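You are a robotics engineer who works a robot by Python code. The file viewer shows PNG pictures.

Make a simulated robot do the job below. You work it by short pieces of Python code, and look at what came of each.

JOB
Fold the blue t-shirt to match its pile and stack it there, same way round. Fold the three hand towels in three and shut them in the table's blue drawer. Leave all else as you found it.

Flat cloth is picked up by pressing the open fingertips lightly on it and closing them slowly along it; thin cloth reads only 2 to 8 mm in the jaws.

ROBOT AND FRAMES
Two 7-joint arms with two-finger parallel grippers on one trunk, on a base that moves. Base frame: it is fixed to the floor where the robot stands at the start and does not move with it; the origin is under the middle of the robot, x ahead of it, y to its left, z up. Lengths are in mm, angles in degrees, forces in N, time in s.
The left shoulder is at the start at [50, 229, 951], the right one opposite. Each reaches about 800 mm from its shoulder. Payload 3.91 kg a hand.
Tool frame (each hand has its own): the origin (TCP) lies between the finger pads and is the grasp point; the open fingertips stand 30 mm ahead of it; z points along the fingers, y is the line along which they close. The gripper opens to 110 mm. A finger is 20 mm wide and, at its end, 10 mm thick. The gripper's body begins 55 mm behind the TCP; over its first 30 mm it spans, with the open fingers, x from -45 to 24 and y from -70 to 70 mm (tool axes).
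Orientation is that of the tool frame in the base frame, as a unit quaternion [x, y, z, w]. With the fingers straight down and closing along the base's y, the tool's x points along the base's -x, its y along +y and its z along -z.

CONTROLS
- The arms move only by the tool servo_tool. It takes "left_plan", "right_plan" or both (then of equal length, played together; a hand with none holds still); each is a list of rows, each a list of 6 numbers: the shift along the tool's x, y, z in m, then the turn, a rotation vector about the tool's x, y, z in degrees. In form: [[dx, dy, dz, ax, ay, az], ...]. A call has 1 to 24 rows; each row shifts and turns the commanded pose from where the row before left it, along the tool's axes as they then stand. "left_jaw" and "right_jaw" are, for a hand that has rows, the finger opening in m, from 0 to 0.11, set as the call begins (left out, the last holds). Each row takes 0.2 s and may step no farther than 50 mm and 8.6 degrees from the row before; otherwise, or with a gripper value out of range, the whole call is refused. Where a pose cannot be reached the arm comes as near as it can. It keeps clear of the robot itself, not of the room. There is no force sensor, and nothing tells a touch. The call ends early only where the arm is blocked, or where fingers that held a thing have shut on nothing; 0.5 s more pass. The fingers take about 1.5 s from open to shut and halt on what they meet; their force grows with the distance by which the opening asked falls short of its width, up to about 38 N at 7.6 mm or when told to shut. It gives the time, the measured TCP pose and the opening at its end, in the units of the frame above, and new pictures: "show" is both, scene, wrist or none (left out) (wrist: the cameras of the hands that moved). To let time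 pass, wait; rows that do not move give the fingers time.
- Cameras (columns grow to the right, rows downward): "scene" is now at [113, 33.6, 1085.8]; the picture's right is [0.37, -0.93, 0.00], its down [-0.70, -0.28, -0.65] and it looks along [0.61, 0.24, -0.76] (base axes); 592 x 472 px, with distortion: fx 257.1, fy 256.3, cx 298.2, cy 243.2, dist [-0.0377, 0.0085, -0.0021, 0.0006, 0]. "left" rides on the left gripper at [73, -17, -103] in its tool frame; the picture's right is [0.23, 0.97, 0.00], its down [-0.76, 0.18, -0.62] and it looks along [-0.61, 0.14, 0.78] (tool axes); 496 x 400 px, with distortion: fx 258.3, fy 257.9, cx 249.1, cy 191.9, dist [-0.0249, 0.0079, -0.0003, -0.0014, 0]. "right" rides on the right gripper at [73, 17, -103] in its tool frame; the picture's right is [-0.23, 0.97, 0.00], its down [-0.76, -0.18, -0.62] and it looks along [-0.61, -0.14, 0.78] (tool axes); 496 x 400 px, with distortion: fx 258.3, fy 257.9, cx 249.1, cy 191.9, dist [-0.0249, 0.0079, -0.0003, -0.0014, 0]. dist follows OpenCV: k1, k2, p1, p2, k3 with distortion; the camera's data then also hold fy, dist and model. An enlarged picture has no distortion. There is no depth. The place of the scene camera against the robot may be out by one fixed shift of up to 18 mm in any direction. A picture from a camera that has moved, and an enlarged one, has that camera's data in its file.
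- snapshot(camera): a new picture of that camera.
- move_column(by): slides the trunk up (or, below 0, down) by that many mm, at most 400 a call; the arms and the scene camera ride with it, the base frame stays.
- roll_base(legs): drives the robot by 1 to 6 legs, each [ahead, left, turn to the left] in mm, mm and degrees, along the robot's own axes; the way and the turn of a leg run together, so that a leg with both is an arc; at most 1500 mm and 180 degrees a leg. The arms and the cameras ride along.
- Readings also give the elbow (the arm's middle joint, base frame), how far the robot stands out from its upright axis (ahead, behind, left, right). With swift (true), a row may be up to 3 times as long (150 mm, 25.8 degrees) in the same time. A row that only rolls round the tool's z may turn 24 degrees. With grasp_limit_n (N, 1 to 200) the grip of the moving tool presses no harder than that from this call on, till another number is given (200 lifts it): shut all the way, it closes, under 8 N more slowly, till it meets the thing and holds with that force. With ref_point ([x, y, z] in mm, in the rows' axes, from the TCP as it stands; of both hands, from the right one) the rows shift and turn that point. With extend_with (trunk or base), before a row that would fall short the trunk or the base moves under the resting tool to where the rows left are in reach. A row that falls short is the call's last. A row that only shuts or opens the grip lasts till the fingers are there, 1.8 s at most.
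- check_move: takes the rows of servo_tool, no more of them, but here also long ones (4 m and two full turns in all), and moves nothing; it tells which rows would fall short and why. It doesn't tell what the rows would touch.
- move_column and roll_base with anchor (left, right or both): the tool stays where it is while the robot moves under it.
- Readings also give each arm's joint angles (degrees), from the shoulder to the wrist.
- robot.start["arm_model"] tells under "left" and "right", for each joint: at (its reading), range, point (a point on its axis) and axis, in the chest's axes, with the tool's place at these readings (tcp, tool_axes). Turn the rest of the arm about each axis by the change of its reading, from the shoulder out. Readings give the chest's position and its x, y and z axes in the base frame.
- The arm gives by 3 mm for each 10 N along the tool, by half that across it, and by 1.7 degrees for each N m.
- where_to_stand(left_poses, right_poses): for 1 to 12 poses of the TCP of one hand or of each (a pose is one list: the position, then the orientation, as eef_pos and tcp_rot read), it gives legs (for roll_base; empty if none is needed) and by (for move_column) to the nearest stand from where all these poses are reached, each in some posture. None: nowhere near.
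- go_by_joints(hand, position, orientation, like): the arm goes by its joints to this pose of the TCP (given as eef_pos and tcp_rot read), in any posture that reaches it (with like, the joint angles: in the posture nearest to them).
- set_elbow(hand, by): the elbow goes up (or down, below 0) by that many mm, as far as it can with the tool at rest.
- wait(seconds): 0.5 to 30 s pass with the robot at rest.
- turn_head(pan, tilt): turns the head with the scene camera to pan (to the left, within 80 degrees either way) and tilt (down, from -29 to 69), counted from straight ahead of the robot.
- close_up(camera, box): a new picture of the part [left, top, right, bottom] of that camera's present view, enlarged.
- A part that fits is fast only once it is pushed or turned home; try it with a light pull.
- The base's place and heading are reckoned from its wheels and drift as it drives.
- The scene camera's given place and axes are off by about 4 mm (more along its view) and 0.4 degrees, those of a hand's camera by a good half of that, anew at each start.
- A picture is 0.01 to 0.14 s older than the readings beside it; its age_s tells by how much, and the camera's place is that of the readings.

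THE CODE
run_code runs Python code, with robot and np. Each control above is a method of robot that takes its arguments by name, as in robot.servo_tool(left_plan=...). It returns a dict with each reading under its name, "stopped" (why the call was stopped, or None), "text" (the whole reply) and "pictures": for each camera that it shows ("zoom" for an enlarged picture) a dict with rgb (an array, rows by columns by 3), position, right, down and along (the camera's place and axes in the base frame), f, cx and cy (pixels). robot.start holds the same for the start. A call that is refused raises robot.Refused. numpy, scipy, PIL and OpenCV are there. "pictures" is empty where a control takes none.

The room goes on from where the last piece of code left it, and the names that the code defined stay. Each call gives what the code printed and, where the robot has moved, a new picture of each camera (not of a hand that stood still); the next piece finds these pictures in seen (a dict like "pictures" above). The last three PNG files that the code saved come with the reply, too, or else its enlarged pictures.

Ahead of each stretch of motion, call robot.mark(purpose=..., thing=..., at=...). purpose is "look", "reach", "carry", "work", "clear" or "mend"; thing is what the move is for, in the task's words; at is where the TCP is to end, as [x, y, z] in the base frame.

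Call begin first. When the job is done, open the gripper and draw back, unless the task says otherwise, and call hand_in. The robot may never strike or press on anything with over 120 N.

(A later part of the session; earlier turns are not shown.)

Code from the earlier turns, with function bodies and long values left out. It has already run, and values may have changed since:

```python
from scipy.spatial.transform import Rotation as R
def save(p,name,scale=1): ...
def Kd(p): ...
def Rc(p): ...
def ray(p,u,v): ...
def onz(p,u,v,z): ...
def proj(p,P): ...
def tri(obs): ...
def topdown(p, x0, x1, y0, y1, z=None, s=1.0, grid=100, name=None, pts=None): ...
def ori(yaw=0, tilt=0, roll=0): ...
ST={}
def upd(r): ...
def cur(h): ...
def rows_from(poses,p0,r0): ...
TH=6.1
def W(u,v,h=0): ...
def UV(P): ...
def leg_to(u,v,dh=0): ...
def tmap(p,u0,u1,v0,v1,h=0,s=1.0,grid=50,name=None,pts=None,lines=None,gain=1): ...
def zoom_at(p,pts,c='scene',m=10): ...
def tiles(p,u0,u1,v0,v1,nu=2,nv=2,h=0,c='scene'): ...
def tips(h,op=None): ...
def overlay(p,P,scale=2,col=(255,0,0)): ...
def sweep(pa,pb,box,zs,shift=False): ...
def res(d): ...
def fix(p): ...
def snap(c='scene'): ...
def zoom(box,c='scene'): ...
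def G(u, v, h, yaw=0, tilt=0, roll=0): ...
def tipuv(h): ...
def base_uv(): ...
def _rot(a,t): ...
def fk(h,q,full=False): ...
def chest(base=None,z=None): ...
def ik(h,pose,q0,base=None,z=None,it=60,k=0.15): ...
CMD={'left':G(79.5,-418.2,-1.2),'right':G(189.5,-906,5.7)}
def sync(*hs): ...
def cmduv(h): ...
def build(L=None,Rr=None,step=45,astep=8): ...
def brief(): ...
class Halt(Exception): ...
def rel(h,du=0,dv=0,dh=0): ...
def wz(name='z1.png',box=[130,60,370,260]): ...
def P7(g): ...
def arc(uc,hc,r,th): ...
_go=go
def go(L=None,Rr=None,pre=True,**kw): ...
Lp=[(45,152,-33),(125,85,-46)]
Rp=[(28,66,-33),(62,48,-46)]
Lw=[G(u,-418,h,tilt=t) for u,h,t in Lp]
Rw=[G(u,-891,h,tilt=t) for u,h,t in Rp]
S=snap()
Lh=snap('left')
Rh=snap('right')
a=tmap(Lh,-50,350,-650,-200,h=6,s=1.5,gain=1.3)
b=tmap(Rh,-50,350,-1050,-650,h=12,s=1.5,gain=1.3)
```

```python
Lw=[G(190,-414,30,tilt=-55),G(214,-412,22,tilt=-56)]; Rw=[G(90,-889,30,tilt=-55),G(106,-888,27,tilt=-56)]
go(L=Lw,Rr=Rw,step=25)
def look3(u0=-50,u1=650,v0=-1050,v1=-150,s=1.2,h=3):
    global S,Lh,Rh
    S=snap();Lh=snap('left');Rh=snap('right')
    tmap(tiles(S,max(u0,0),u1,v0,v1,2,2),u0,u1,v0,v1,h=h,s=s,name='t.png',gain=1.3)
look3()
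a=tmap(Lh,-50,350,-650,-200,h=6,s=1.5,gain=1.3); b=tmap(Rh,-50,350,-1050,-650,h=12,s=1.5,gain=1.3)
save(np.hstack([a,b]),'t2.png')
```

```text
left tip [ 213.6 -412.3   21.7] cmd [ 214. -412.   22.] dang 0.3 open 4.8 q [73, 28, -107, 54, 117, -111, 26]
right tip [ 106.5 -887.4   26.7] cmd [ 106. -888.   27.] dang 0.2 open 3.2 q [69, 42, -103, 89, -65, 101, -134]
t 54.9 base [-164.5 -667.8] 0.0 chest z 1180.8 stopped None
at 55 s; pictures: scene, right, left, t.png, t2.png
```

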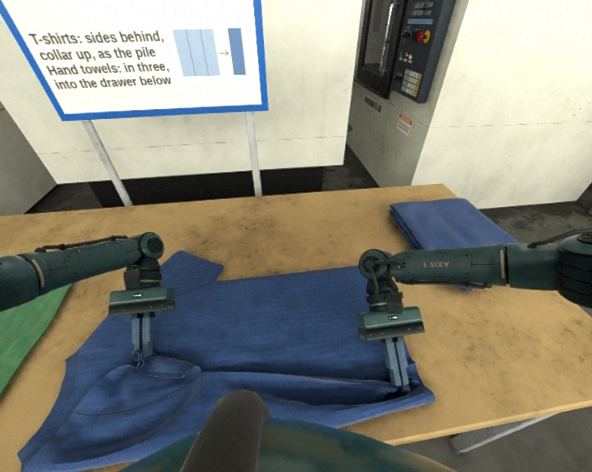

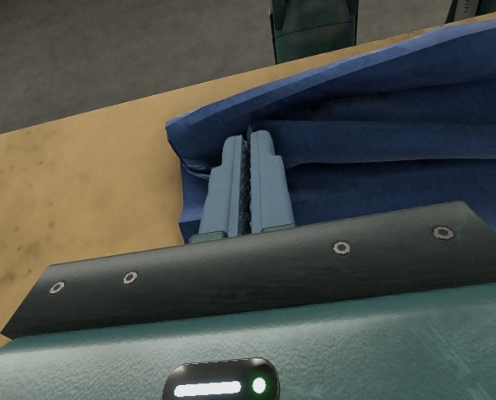

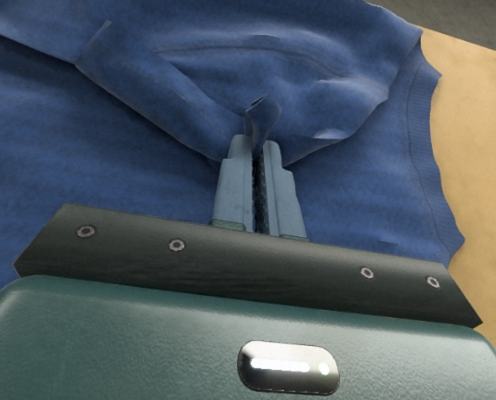

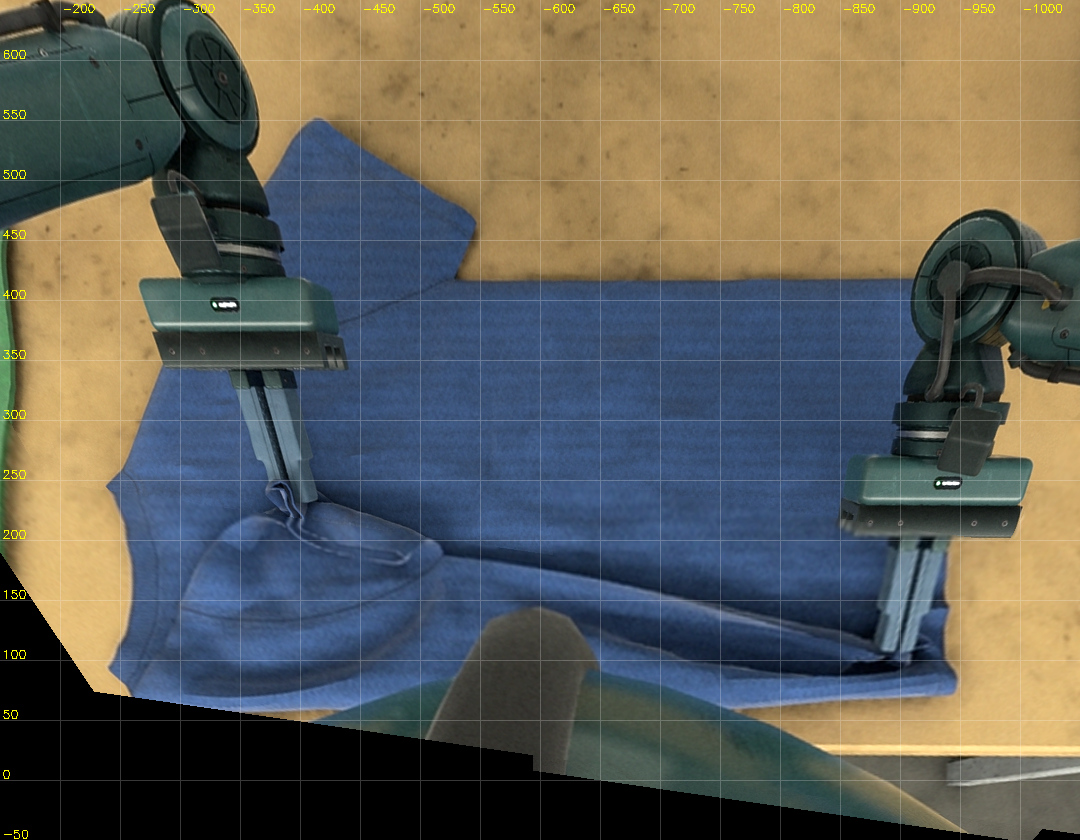

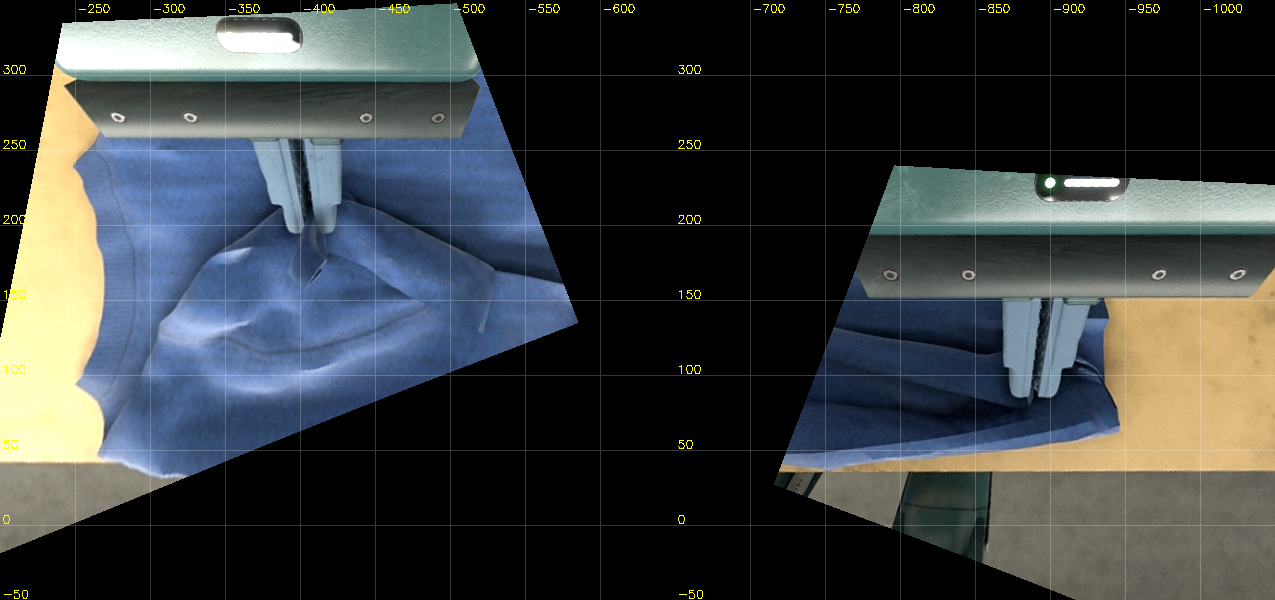

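```python
robot.mark(purpose='clear',thing='blue t-shirt: near side',at=list(G(270,-412,75,tilt=-45)[0]))
go(L=[G(214,-412,20,tilt=-56)]*2,Rr=[G(96,-890,26,tilt=-56),G(90,-896,25,tilt=-56)],lj=46,quiet=True)
go(L=[G(222,-412,24,tilt=-56)]*2,Rr=[G(90,-900,25,tilt=-56),G(92,-902,25,tilt=-56)],rj=46,quiet=True)
go(L=[G(255,-412,45,tilt=-52),G(300,-412,85,tilt=-35)],Rr=[G(125,-902,45,tilt=-52),G(190,-902,85,tilt=-35)],step=25)
look3()
a=tmap(Lh,-50,350,-650,-200,h=6,s=1.5,gain=1.3); b=tmap(Rh,-50,350,-1050,-650,h=12,s=1.5,gain=1.3)
save(np.hstack([a,b]),'t2.png')
```

```text
left tip [ 298.9 -412.8   84.4] cmd [ 300. -412.   85.] dang 0.2 open 46.3 q [85, 31, -105, 59, 112, -104, 27]
right tip [ 190.4 -901.5   84.7] cmd [ 190. -902.   85.] dang 0.1 open 46.3 q [81, 46, -99, 94, -72, 99, -133]
t 59.4 base [-164.5 -667.8] 0.0 chest z 1182.3 stopped None
at 59 s; pictures: scene, right, left, t.png, t2.png
```

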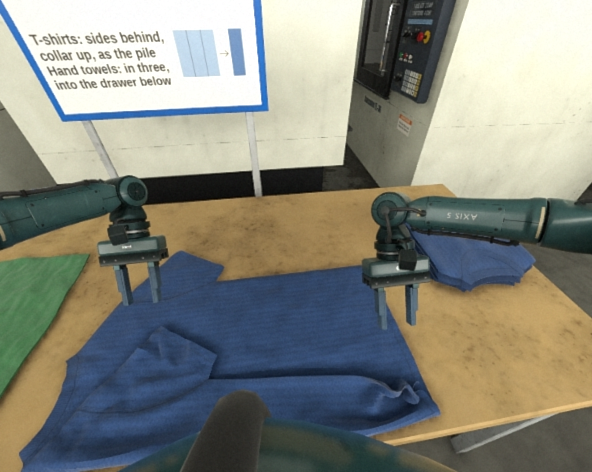

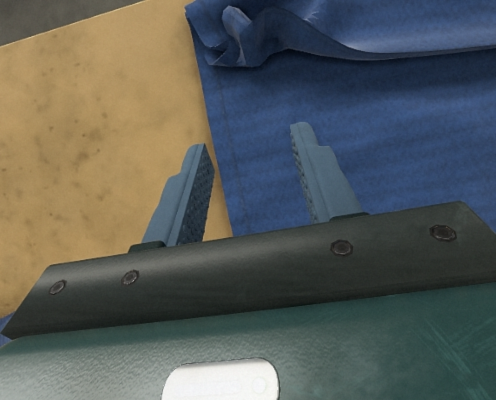

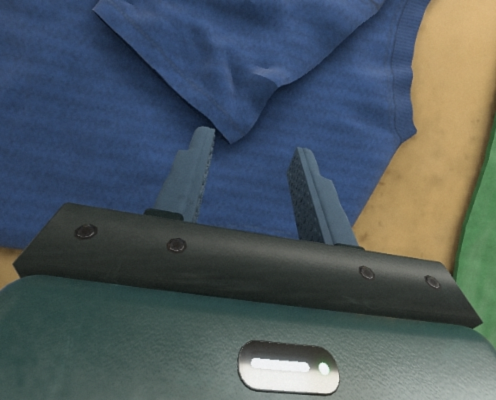

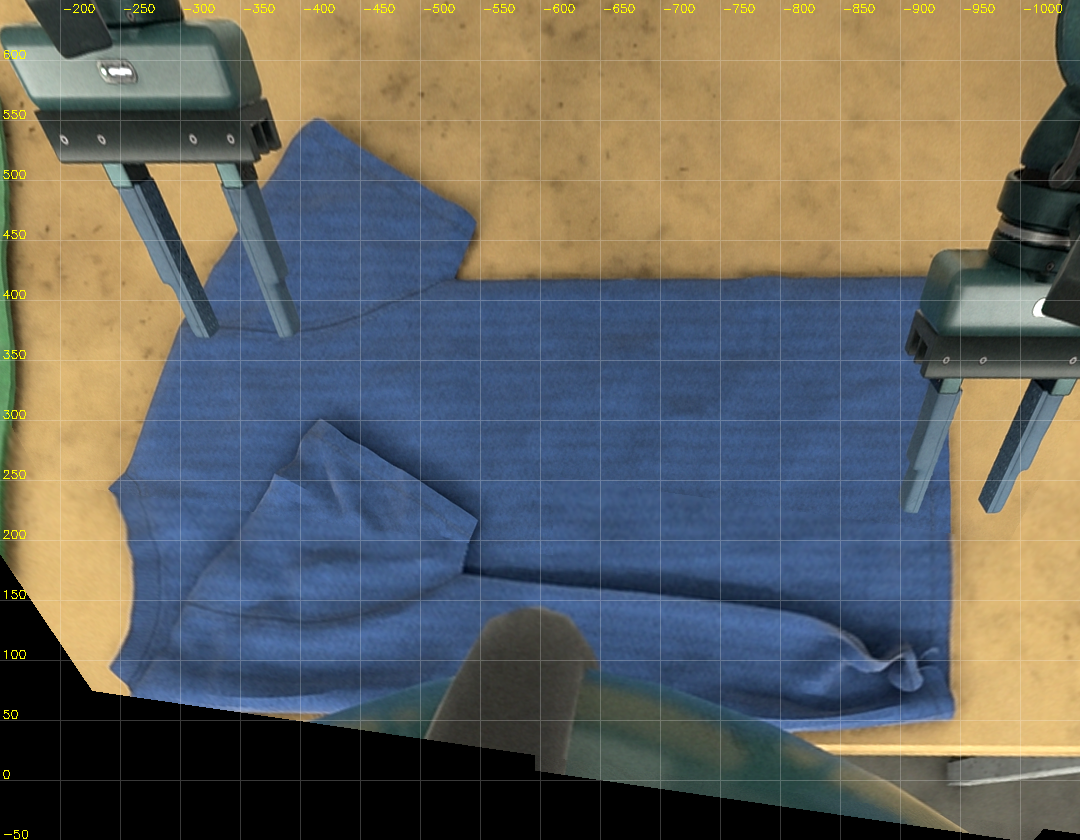

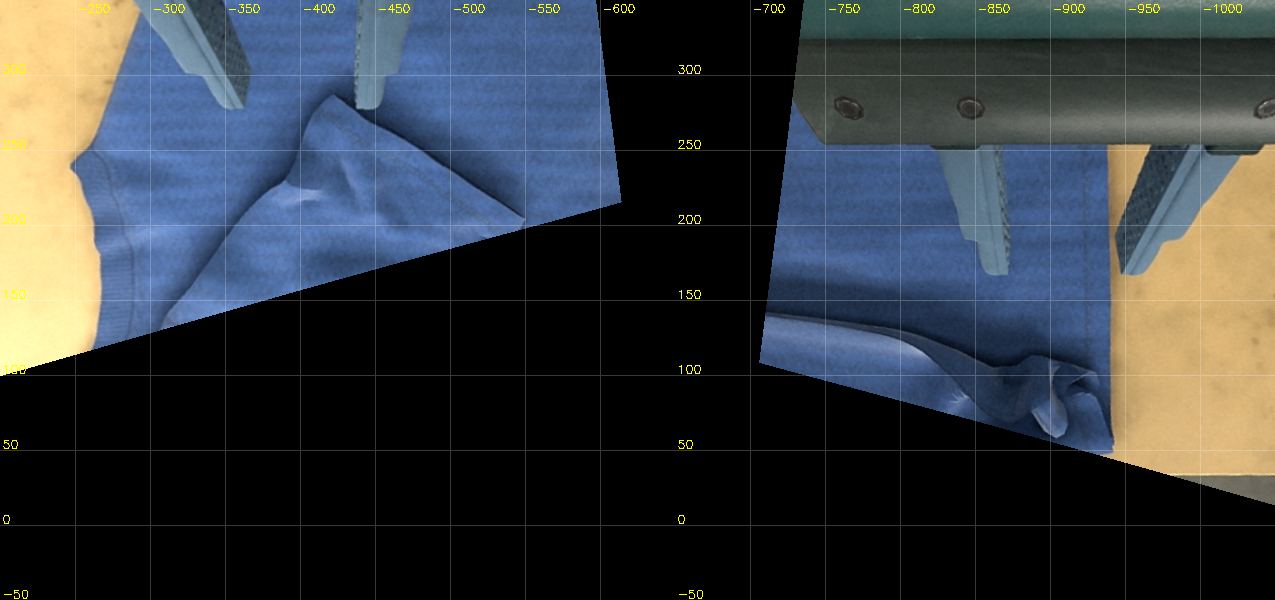

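```python
z=zoom([340,355,450,440]); save(z,'z1.png',1.6)
z=zoom([165,0,345,100],'right'); save(z,'z2.png',2)
```

```text
at 59 s; pictures: z1.png, z2.png
```

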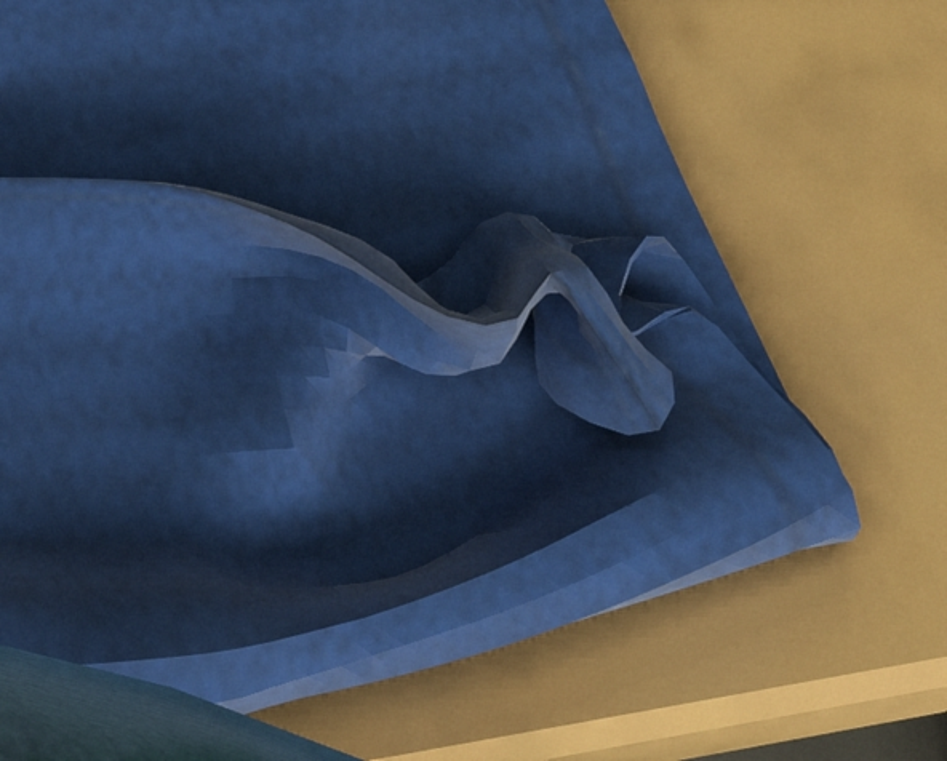

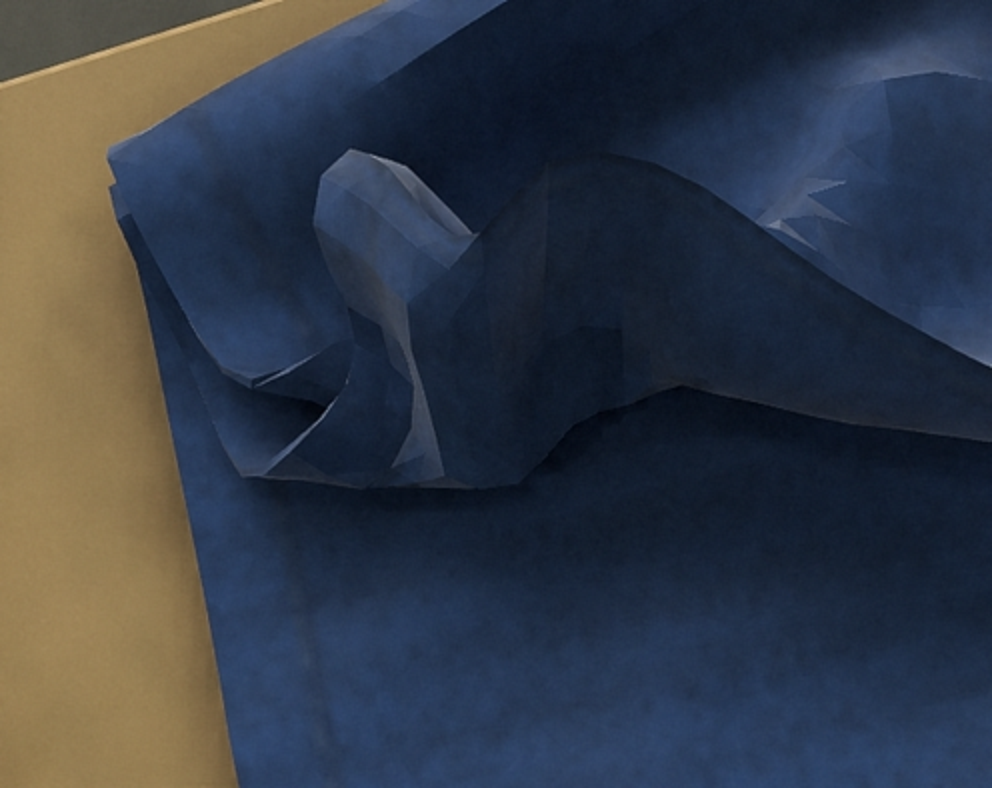

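```python
z1=zoom([340,355,450,440]); z2=zoom([165,0,345,100],'right')
for a,b in [((660,428),(350,152)),((553,275),(475,238)),((858,535),(110,152)),((655,238),(245,475)),((690,308),(252,380)),((440,372),(600,155))]:
    X,e=tri([(z1,a[0]/1.6,a[1]/1.6),(z2,b[0]/2,b[1]/2)]); print(UV(X),e)
```

```text
[  68.7 -901.9   25.9] [0.5, 0.5]
[  94.3 -886.3   42. ] [0.4, 0.4]
[  48.4 -940.2   10.3] [1.2, 1.2]
[ 105.1 -926.1   15. ] [2.7, 2.7]
[  91.  -924.    16.2] [0.7, 0.7]
[  82.5 -864.3   28.7] [4.2, 4.2]
at 59 s; pictures: 147_zoom.png, 148_zoom.png
```

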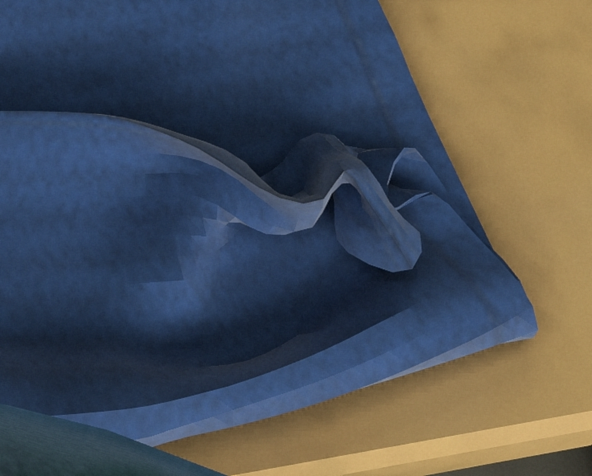

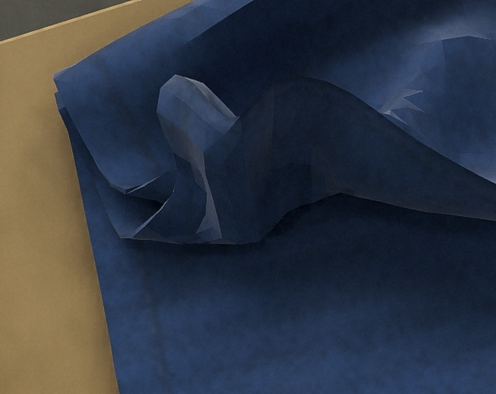

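```python
robot.mark(purpose='mend',thing='blue t-shirt: smooth the curled hem corner',at=list(G(150,-905,20)[0]))
go(Rr=[G(70,-878,68,tilt=-8),G(56,-878,42,tilt=-2),G(60,-880,25,tilt=0),G(85,-886,22,tilt=5),G(150,-905,20,tilt=12),G(200,-905,70,tilt=8)],rj=14,step=[40,20,12,12,18,35])
look3()
z=zoom([330,335,460,440]); save(z,'z1.png',1.6)
```

```text
PRECHECK 17 right hand would fall short: row 6 (row 6: joint 4 at its end (1 is at the shoulder); short by 16.0 mm and 3.0 degrees; another posture of the arm reaches the last pose; with extend_with the robot looks for a place from which the rows are in reach)
Traceback (most recent call last):
  File "code33", line 3, in <module>
    go(Rr=[G(70,-878,68,tilt=-8),G(56,-878,42,tilt=-2),G(60,-880,25,tilt=0),G(85,-886,22,tilt=5),G(150,-905,20,tilt=12),G(200,-905,70,tilt=8)],rj=14,step=[40,20,12,12,18,35])
    ~~^^^^^^^^^^^^^^^^^^^^^^^^^^^^^^^^^^^^^^^^^^^^^^^^^^^^^^^^^^^^^^^^^^^^^^^^^^^^^^^^^^^^^^^^^^^^^^^^^^^^^^^^^^^^^^^^^^^^^^^^^^^^^^^^^^^^^^^^^^^^^^^^^^^^^^^^^^^^^^^^^^^^^^^^
  File "code28", line 9, in go
    print('PRECHECK',n,r['text']); raise Halt()
                                   ^^^^^^^^^^^^
Halt
at 59 s; pictures: scene
```

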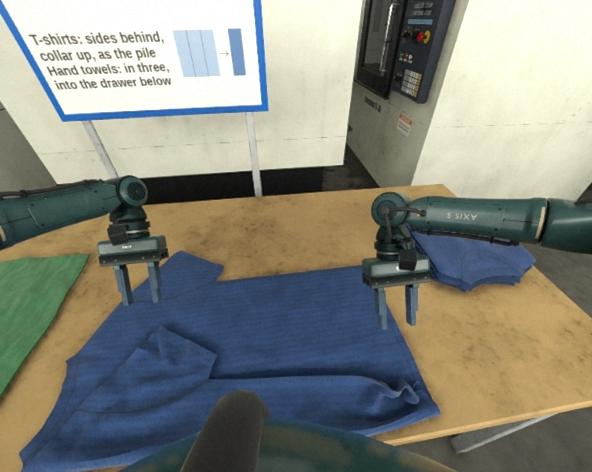

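```python
go(Rr=[G(75,-878,66,tilt=-20),G(57,-878,42,tilt=-16),G(62,-880,25,tilt=-10),G(88,-886,22,tilt=-3),G(150,-905,20,tilt=8),G(200,-905,70,tilt=5)],rj=14,step=[40,20,12,12,18,35])
look3()
z=zoom([330,335,460,440]); save(z,'z1.png',1.6)
```

```text
left tip [ 299.  -412.7   84.4] cmd [ 300. -412.   85.] dang 0.2 open 46.3 q [85, 31, -105, 59, 112, -104, 28]
right tip [ 200.4 -904.    70.8] cmd [ 200. -905.   70.] dang 0.1 open 14.4 q [83, 63, -101, 127, -108, 76, -114]
t 63.2 base [-164.5 -667.7] 0.0 chest z 1180.9 stopped None
at 63 s; pictures: scene, right, t.png, z1.png
```

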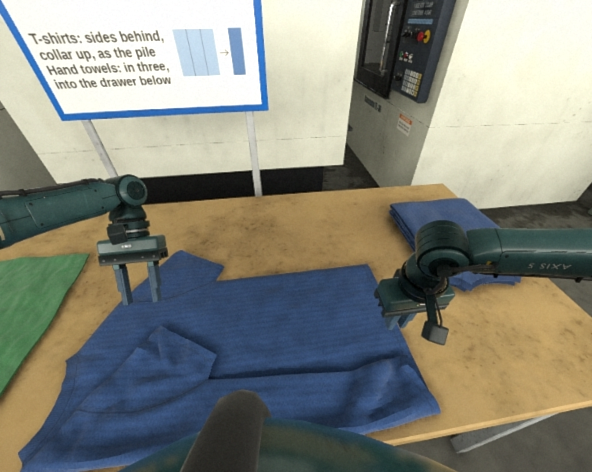

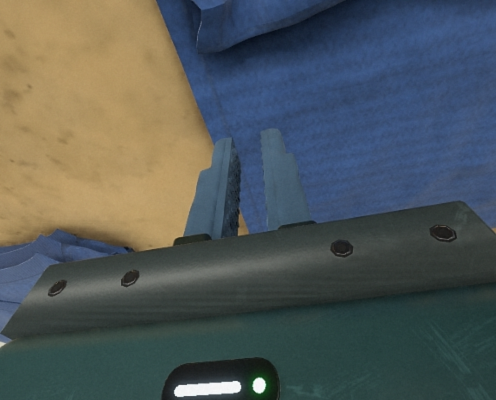

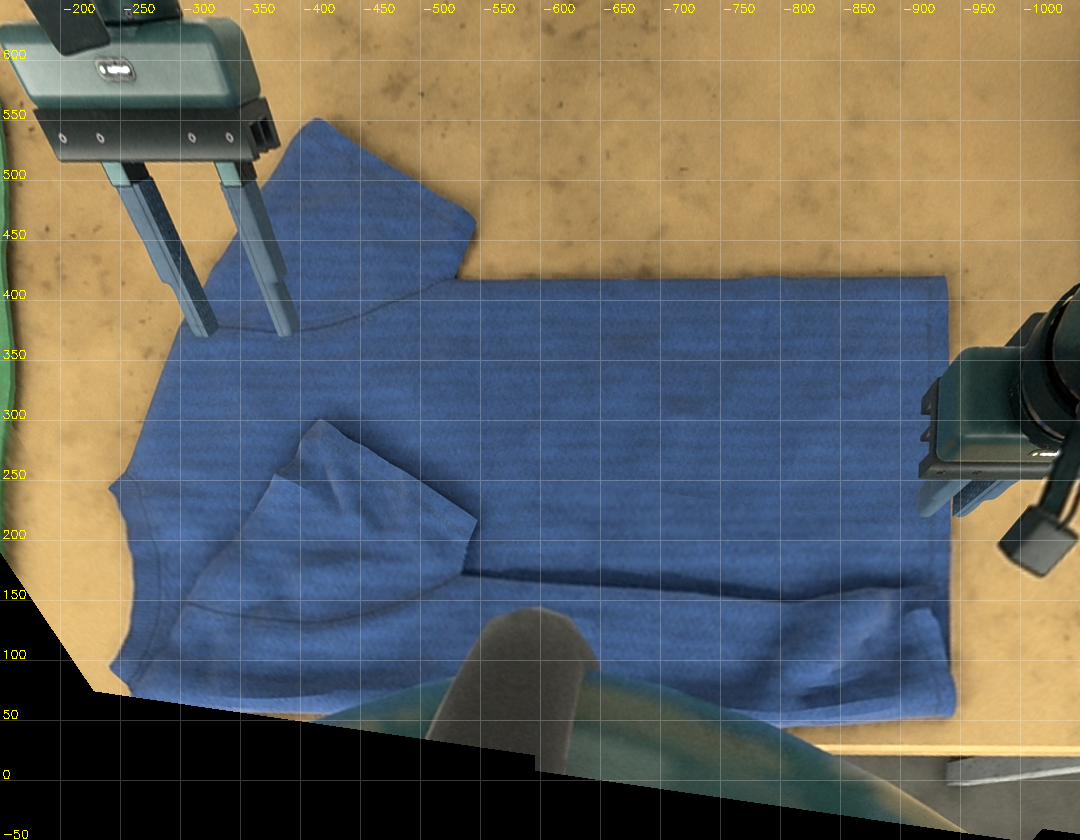

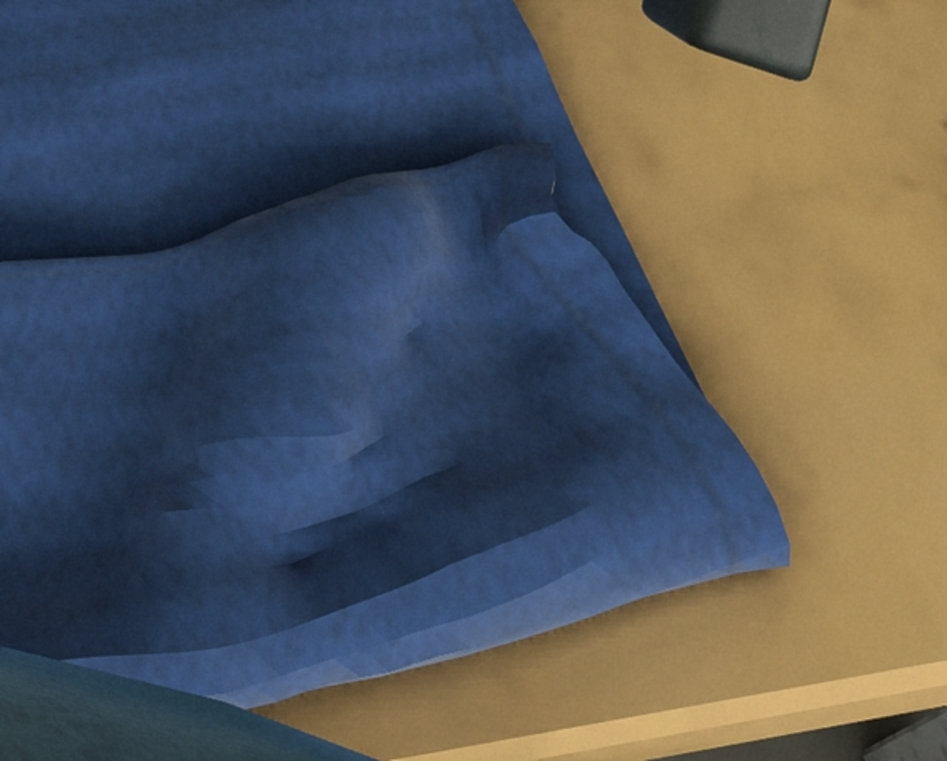

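```python
def H(u,v,h,yaw=0,lean=0,side=0):
    q=R.from_euler('z',TH,degrees=True)*R.from_euler('y',-lean,degrees=True)*R.from_euler('x',side,degrees=True)*R.from_euler('z',yaw,degrees=True)*R.from_quat([0,1,0,0])
    return (W(u,v,h)-q.apply([0,0,30]),q)
def tryik(h,poses,base=None,z=None,q0=None):
    q=ST[h+'_joint angles'] if q0 is None else q0
    for pose in poses:
        q,e,a,el=ik(h,pose,q,base,z); print(h,UV(pose[0]+pose[1].apply([0,0,30])),q.round(),'err',round(e,1),round(a,1),'elb',el)
    return q
for z in (1181,1120):
    tryik('left',[H(400,-415,40,45),H(495,-415,0,90),H(505,-415,0,90)],(-133,-668),z)
tryik('right',[H(300,-925,40,-45),H(390,-925,6,-90)],(-133,-668))
tryik('left',[H(320,-415,135,90,15),H(170,-415,22,90,40)],(-230,-560),q0=[70,20,-77,37,70,-69,-72])
tryik('right',[H(320,-925,50,-90,15),H(270,-925,22,-90,40)],(-230,-560),q0=[75,35,-96,67,-96,72,-56]);
```

```text
left [ 400. -415.   40.] [ 76.  41. -91.  78.  82. -78.  83.] err 0.0 0.0 elb [289.6 417.8 -59. ]
left [ 495. -415.    0.] [ 71.  16. -78.  29.  75. -78. 102.] err 0.0 0.0 elb [338.7 296.5 -92.7]
left [ 505. -415.    0.] [ 72.   9. -71.  14.  70. -77.  94.] err 0.0 0.0 elb [346.8 257.  -87.3]
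left [ 400. -415.   40.] [ 84.  43. -93.  82.  87. -83.  84.] err 0.0 0.0 elb [289.4 425.4 -24.3]
left [ 495. -415.    0.] [ 78.  22. -83.  40.  81. -83. 108.] err 0.0 0.0 elb [339.  325.4 -60.7]
left [ 505. -415.    0.] [ 77.  18. -78.  32.  77. -84. 104.] err 0.0 0.0 elb [344.3 305.4 -63.4]
right [ 300. -925.   40.] [  75.   55.  -93.  105. -103.   77.  -84.] err 0.0 0.0 elb [ 235.9 -472.7  -51.1]
right [ 390. -925.    6.] [  73.   42.  -92.   78. -100.   74.  -52.] err 0.0 0.0 elb [ 284.4 -419.7  -72.1]
left [ 320. -415.  135.] [ 69.  31. -66.  92.  60. -94. 143.] err 0.0 0.0 elb [308.1 374.8 -92.8]
left [ 170. -415.   22.] [ -6.  18. -30. 130. -10. -82. 125.] err 0.0 0.0 elb [  35.9  316.8 -297.6]
right [ 320. -925.   50.] [  73.   58.  -88.   84. -105.   64.  -60.] err 0.0 0.0 elb [ 224.2 -481.1  -51.3]
right [ 270. -925.   22.] [  42.   73.  -70.  109. -149.   42.  -31.] err 0.0 0.0 elb [ 127.4 -519.8  -77.3]
at 63 s; pictures: none, as the robot has not moved
```

```python
def roll(legs,anchor=None):
    r=upd(robot.roll_base(legs=legs,**({'anchor':anchor} if anchor else {})))
    if r['stopped']: print('ROLL STOPPED',r['text'])
    if anchor!='both': sync(*[h for h in('left','right') if h!=anchor])
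    return r
def column(by,anchor=None):
    r=upd(robot.move_column(by=by,**({'anchor':anchor} if anchor else {})))
    if r['stopped']: print('COL STOPPED',r['text'])
    if anchor!='both': sync(*[h for h in('left','right') if h!=anchor])
    return r
robot.mark(purpose='reach',thing='blue t-shirt: far sleeve and far hem corner',at=list(H(495,-415,0,-90)[0]))
roll([[30,0,0]]); brief()
go(L=[H(420,-415,70,-45,-12),H(492,-415,32,-90)],Rr=[H(320,-915,62,-45),H(389,-924,36,-90)],lj=44,rj=37)
look3()
a=tmap(Lh,400,620,-540,-300,h=3,s=2.5,pts=[tipuv('left')]);b=tmap(Rh,280,500,-1020,-780,h=7,s=2.5,pts=[tipuv('right')])
save(np.hstack([a,b]),'t2.png')
```

```text
left tip [ 328.5 -412.7   84.9] cmd [ 328.5 -412.7   84.9] dang 0.0 open 46.3 q [85, 31, -105, 59, 111, -104, 28]
right tip [ 228.9 -904.5   70.1] cmd [ 228.9 -904.5   70.1] dang 0.0 open 14.4 q [83, 63, -101, 127, -108, 76, -114]
t 64.5 base [-131.7 -667.6] -0.3 chest z 1180.7 stopped None
left tip [ 492.4 -415.9   31.7] cmd [ 492. -415.   32.] dang 0.3 open 43.4 q [80, 21, -97, 38, 93, -76, -72]
right tip [ 389.4 -923.6   35.9] cmd [ 389. -924.   36.] dang 0.2 open 37.4 q [78, 43, -95, 81, -97, 76, -51]
t 67.5 base [-131.5 -667.6] -0.3 chest z 1180.3 stopped None
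at 67 s; pictures: scene, right, left, t.png, t2.png
```

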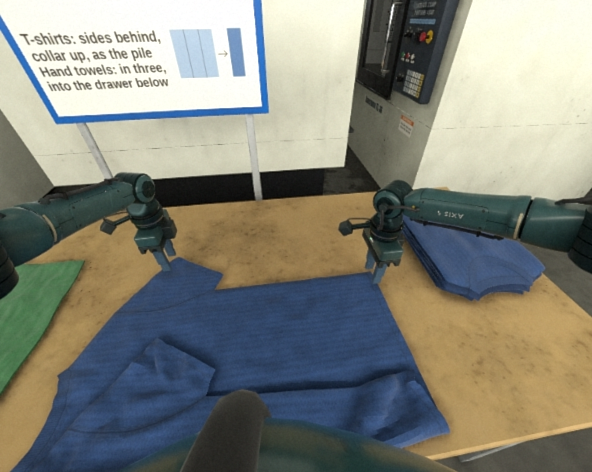

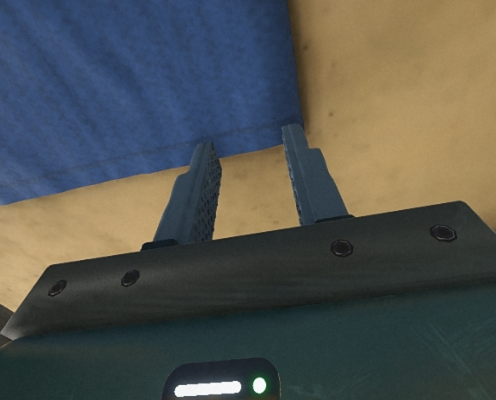

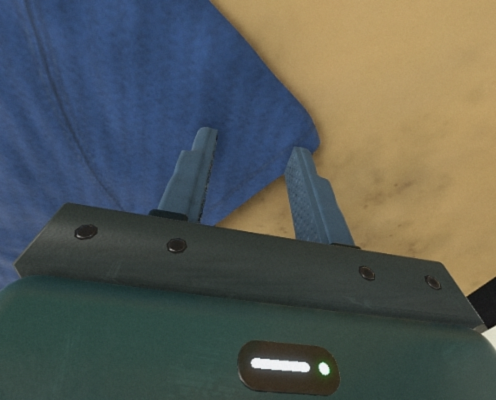

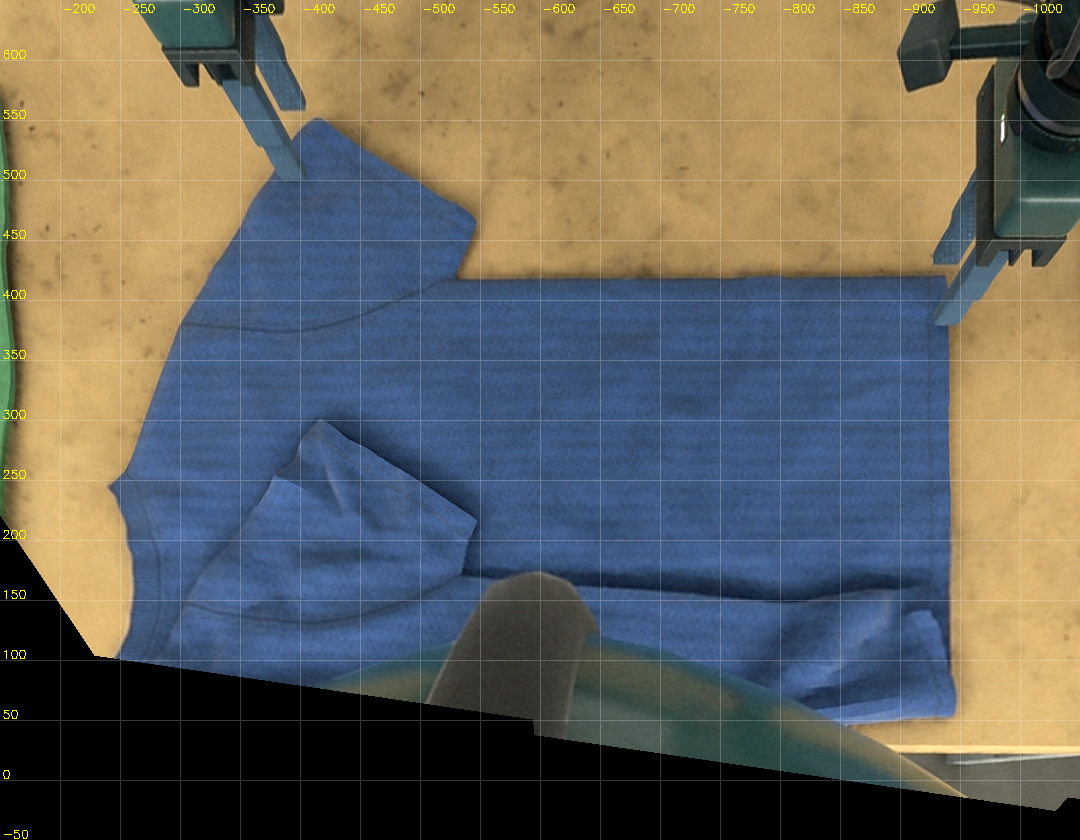

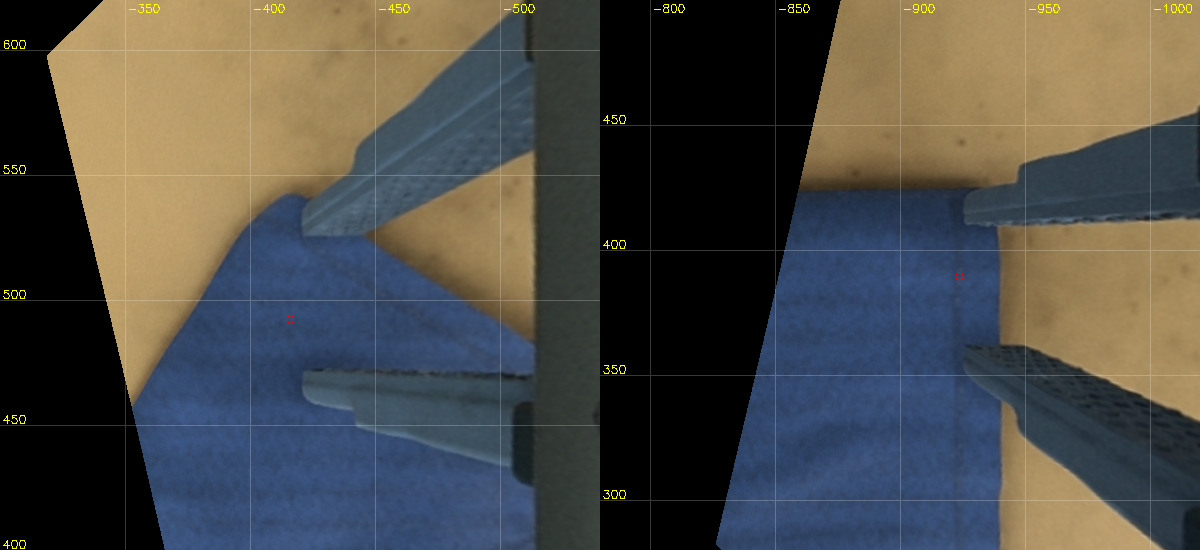

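```python
def press(hs,want=2.6,dz=2.5,maxn=6):
    for _ in range(maxn):
        todo={}
        for h in hs:
            e=tipuv(h)[2]-cmduv(h)[2]
            if e<want-0.6: todo[h]=rel(h,dh=-(dz if e<1 else min(dz,want-e+0.3)))
            elif e>want+2.5: todo[h]=rel(h,dh=e-want-0.4)
        print({h:(round(tipuv(h)[2],1),round(cmduv(h)[2],1)) for h in hs})
        if not todo: return
        go(L=[todo['left']] if 'left' in todo else None,Rr=[todo['right']] if 'right' in todo else None,quiet=True,pre=False)
def pinch(sh,fr=(0.72,0.42,0)):
    # sh: hand -> (du,dv) total shift while closing
    op={h:ST[h+'_opening'] for h in sh}; f0=1
    for f in fr:
        d=f0-f; f0=f; n=2 if f==0 else 1
        w={h:[rel(h,sh[h][0]*d*(i+1)/n,sh[h][1]*d*(i+1)/n) for i in range(n)] for h in sh}
        go(L=w.get('left'),Rr=w.get('right'),lj=op['left']*f if 'left' in sh else None,rj=op['right']*f if 'right' in sh else None,quiet=True,pre=False)
    brief()
go(L=[H(500,-419,12,-90),H(500,-419,0,-90)],Rr=[H(394,-924,16,-90),H(394,-924,4,-90)],step=[25,7])
press(['left','right'])
pinch({'left':(-18,0),'right':(-15,0)})
wz(); look3()
```

```text
left tip [ 500.1 -419.     0. ] cmd [ 500. -419.    0.] dang 0.4 open 43.4 q [76, 14, -96, 24, 93, -74, -79]
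right tip [ 395.8 -923.1    8.8] cmd [ 394. -924.    4.] dang 0.2 open 36.5 q [76, 40, -95, 76, -98, 73, -53]
t 69.0 base [-131.5 -667.6] -0.3 chest z 1180.3 stopped None
{'left': (np.float64(0.0), np.float64(0.0)), 'right': (np.float64(8.8), np.float64(4.0))}
{'left': (np.float64(-1.5), np.float64(-2.5)), 'right': (np.float64(8.9), np.float64(4.0))}
{'left': (np.float64(-1.6), np.float64(-4.4)), 'right': (np.float64(8.8), np.float64(4.0))}
left tip [ 483.1 -419.3   -1.3] cmd [ 482.  -419.    -4.4] dang 0.4 open 3.4 q [77, 21, -100, 39, 94, -71, -71]
right tip [ 381.7 -922.9    8.9] cmd [ 379. -924.    4.] dang 0.8 open 5.5 q [75, 43, -96, 81, -99, 72, -50]
t 72.5 base [-131.5 -667.6] -0.3 chest z 1180.9 stopped None
at 73 s; pictures: scene, right, left, z1.png, t.png
```

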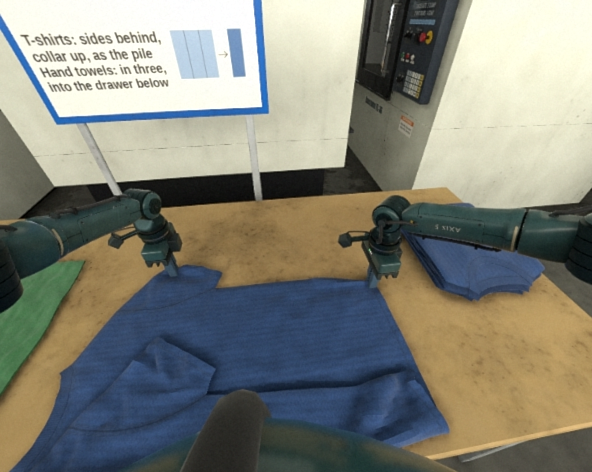

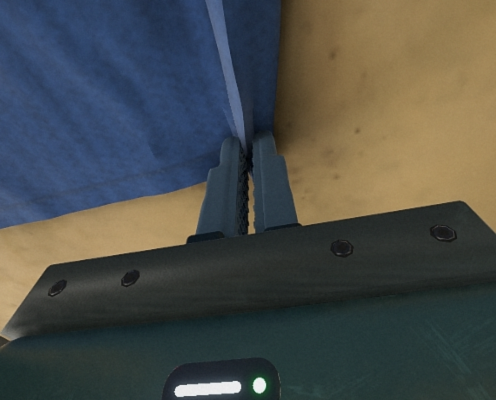

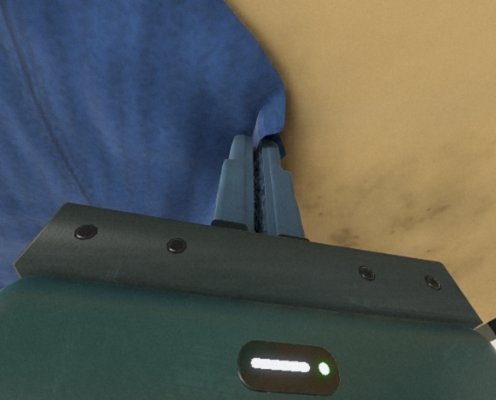

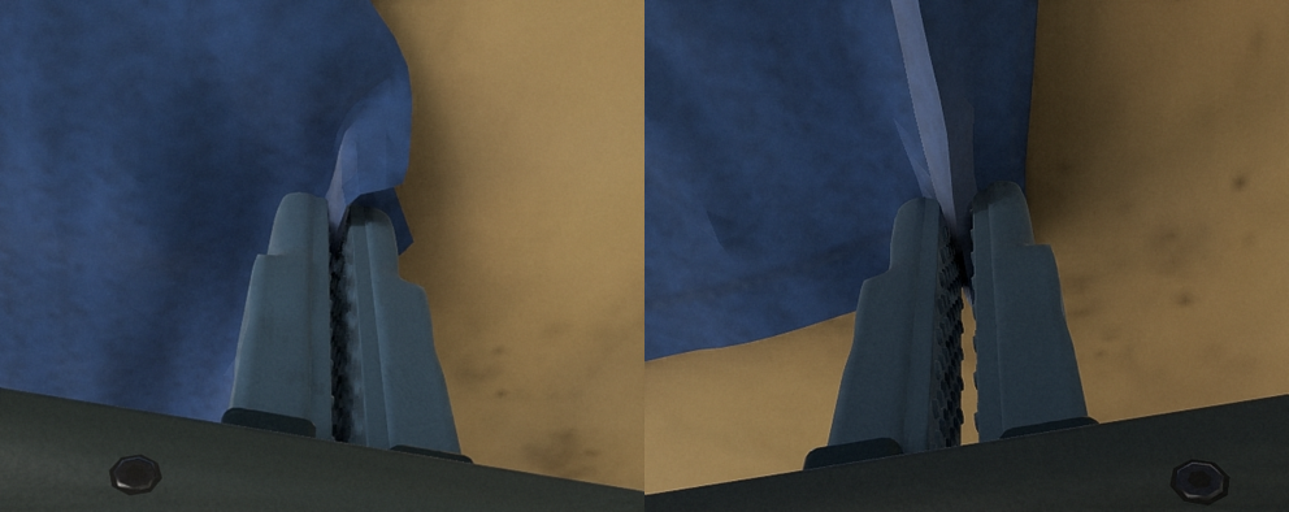

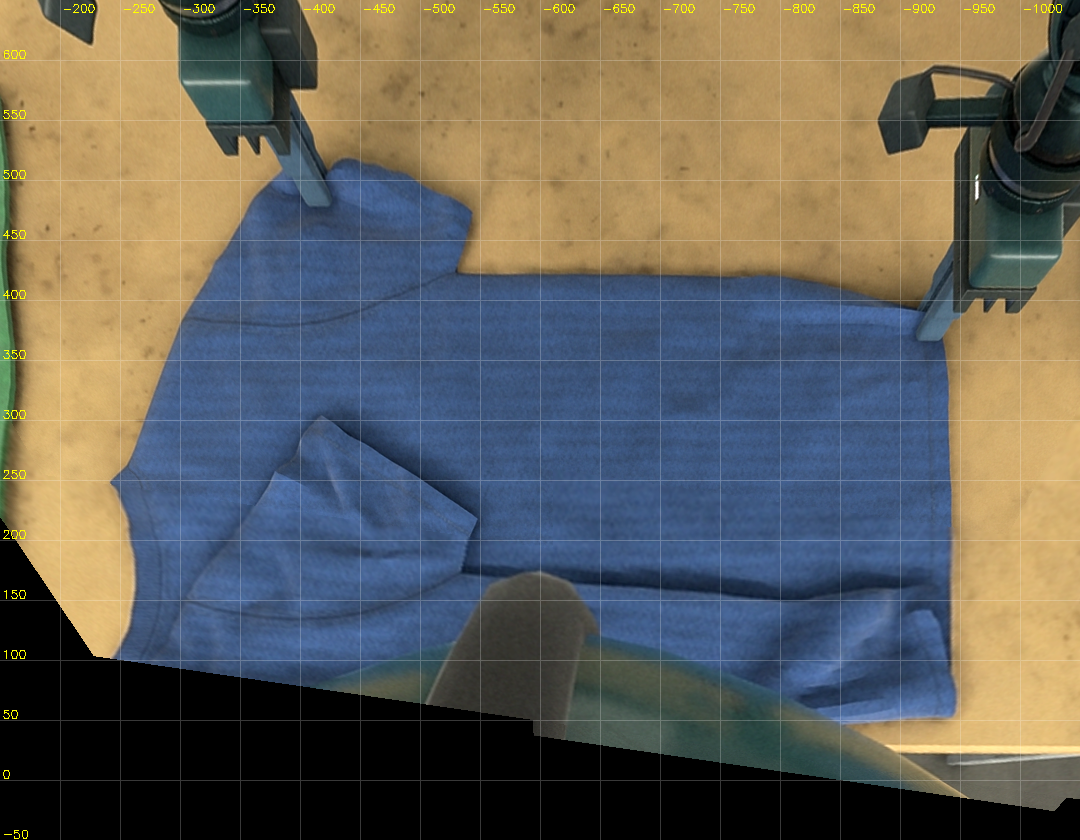

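```python
robot.mark(purpose='work',thing='blue t-shirt: fold far side',at=list(H(160,-419,24,-90,38)[0]))
go(L=[H(468,-419,16,-90,0),H(330,-419,146,-90,12),H(305,-419,150,-90,16)],Rr=[H(376,-924,16,-90,0),H(334,-924,50,-90,12),H(318,-924,52,-90,16)],step=[12,30,20])
roll([[-110,0,0]],anchor='both'); brief()
look3(); wz()
```

```text
left tip [ 304.9 -419.3  149.8] cmd [ 305. -419.  150.] dang 0.3 open 3.4 q [96, 62, -101, 122, 75, -76, -27]
right tip [ 318.4 -923.9   52.3] cmd [ 318. -924.   52.] dang 0.2 open 5.3 q [76, 60, -97, 114, -119, 68, -29]
t 75.5 base [-131.5 -667.5] -0.3 chest z 1184.2 stopped None
left tip [ 300.4 -418.5  149.4] cmd [ 305. -419.  150.] dang 0.2 open 3.4 q [95, 49, -101, 96, 80, -72, -40]
right tip [ 313.6 -922.8   52.3] cmd [ 318. -924.   52.] dang 0.1 open 5.3 q [79, 46, -95, 87, -109, 65, -44]
t 78.7 base [-249.9 -661.3] -0.2 chest z 1181.0 stopped None
at 80 s; pictures: scene, right, left, t.png, z1.png
```

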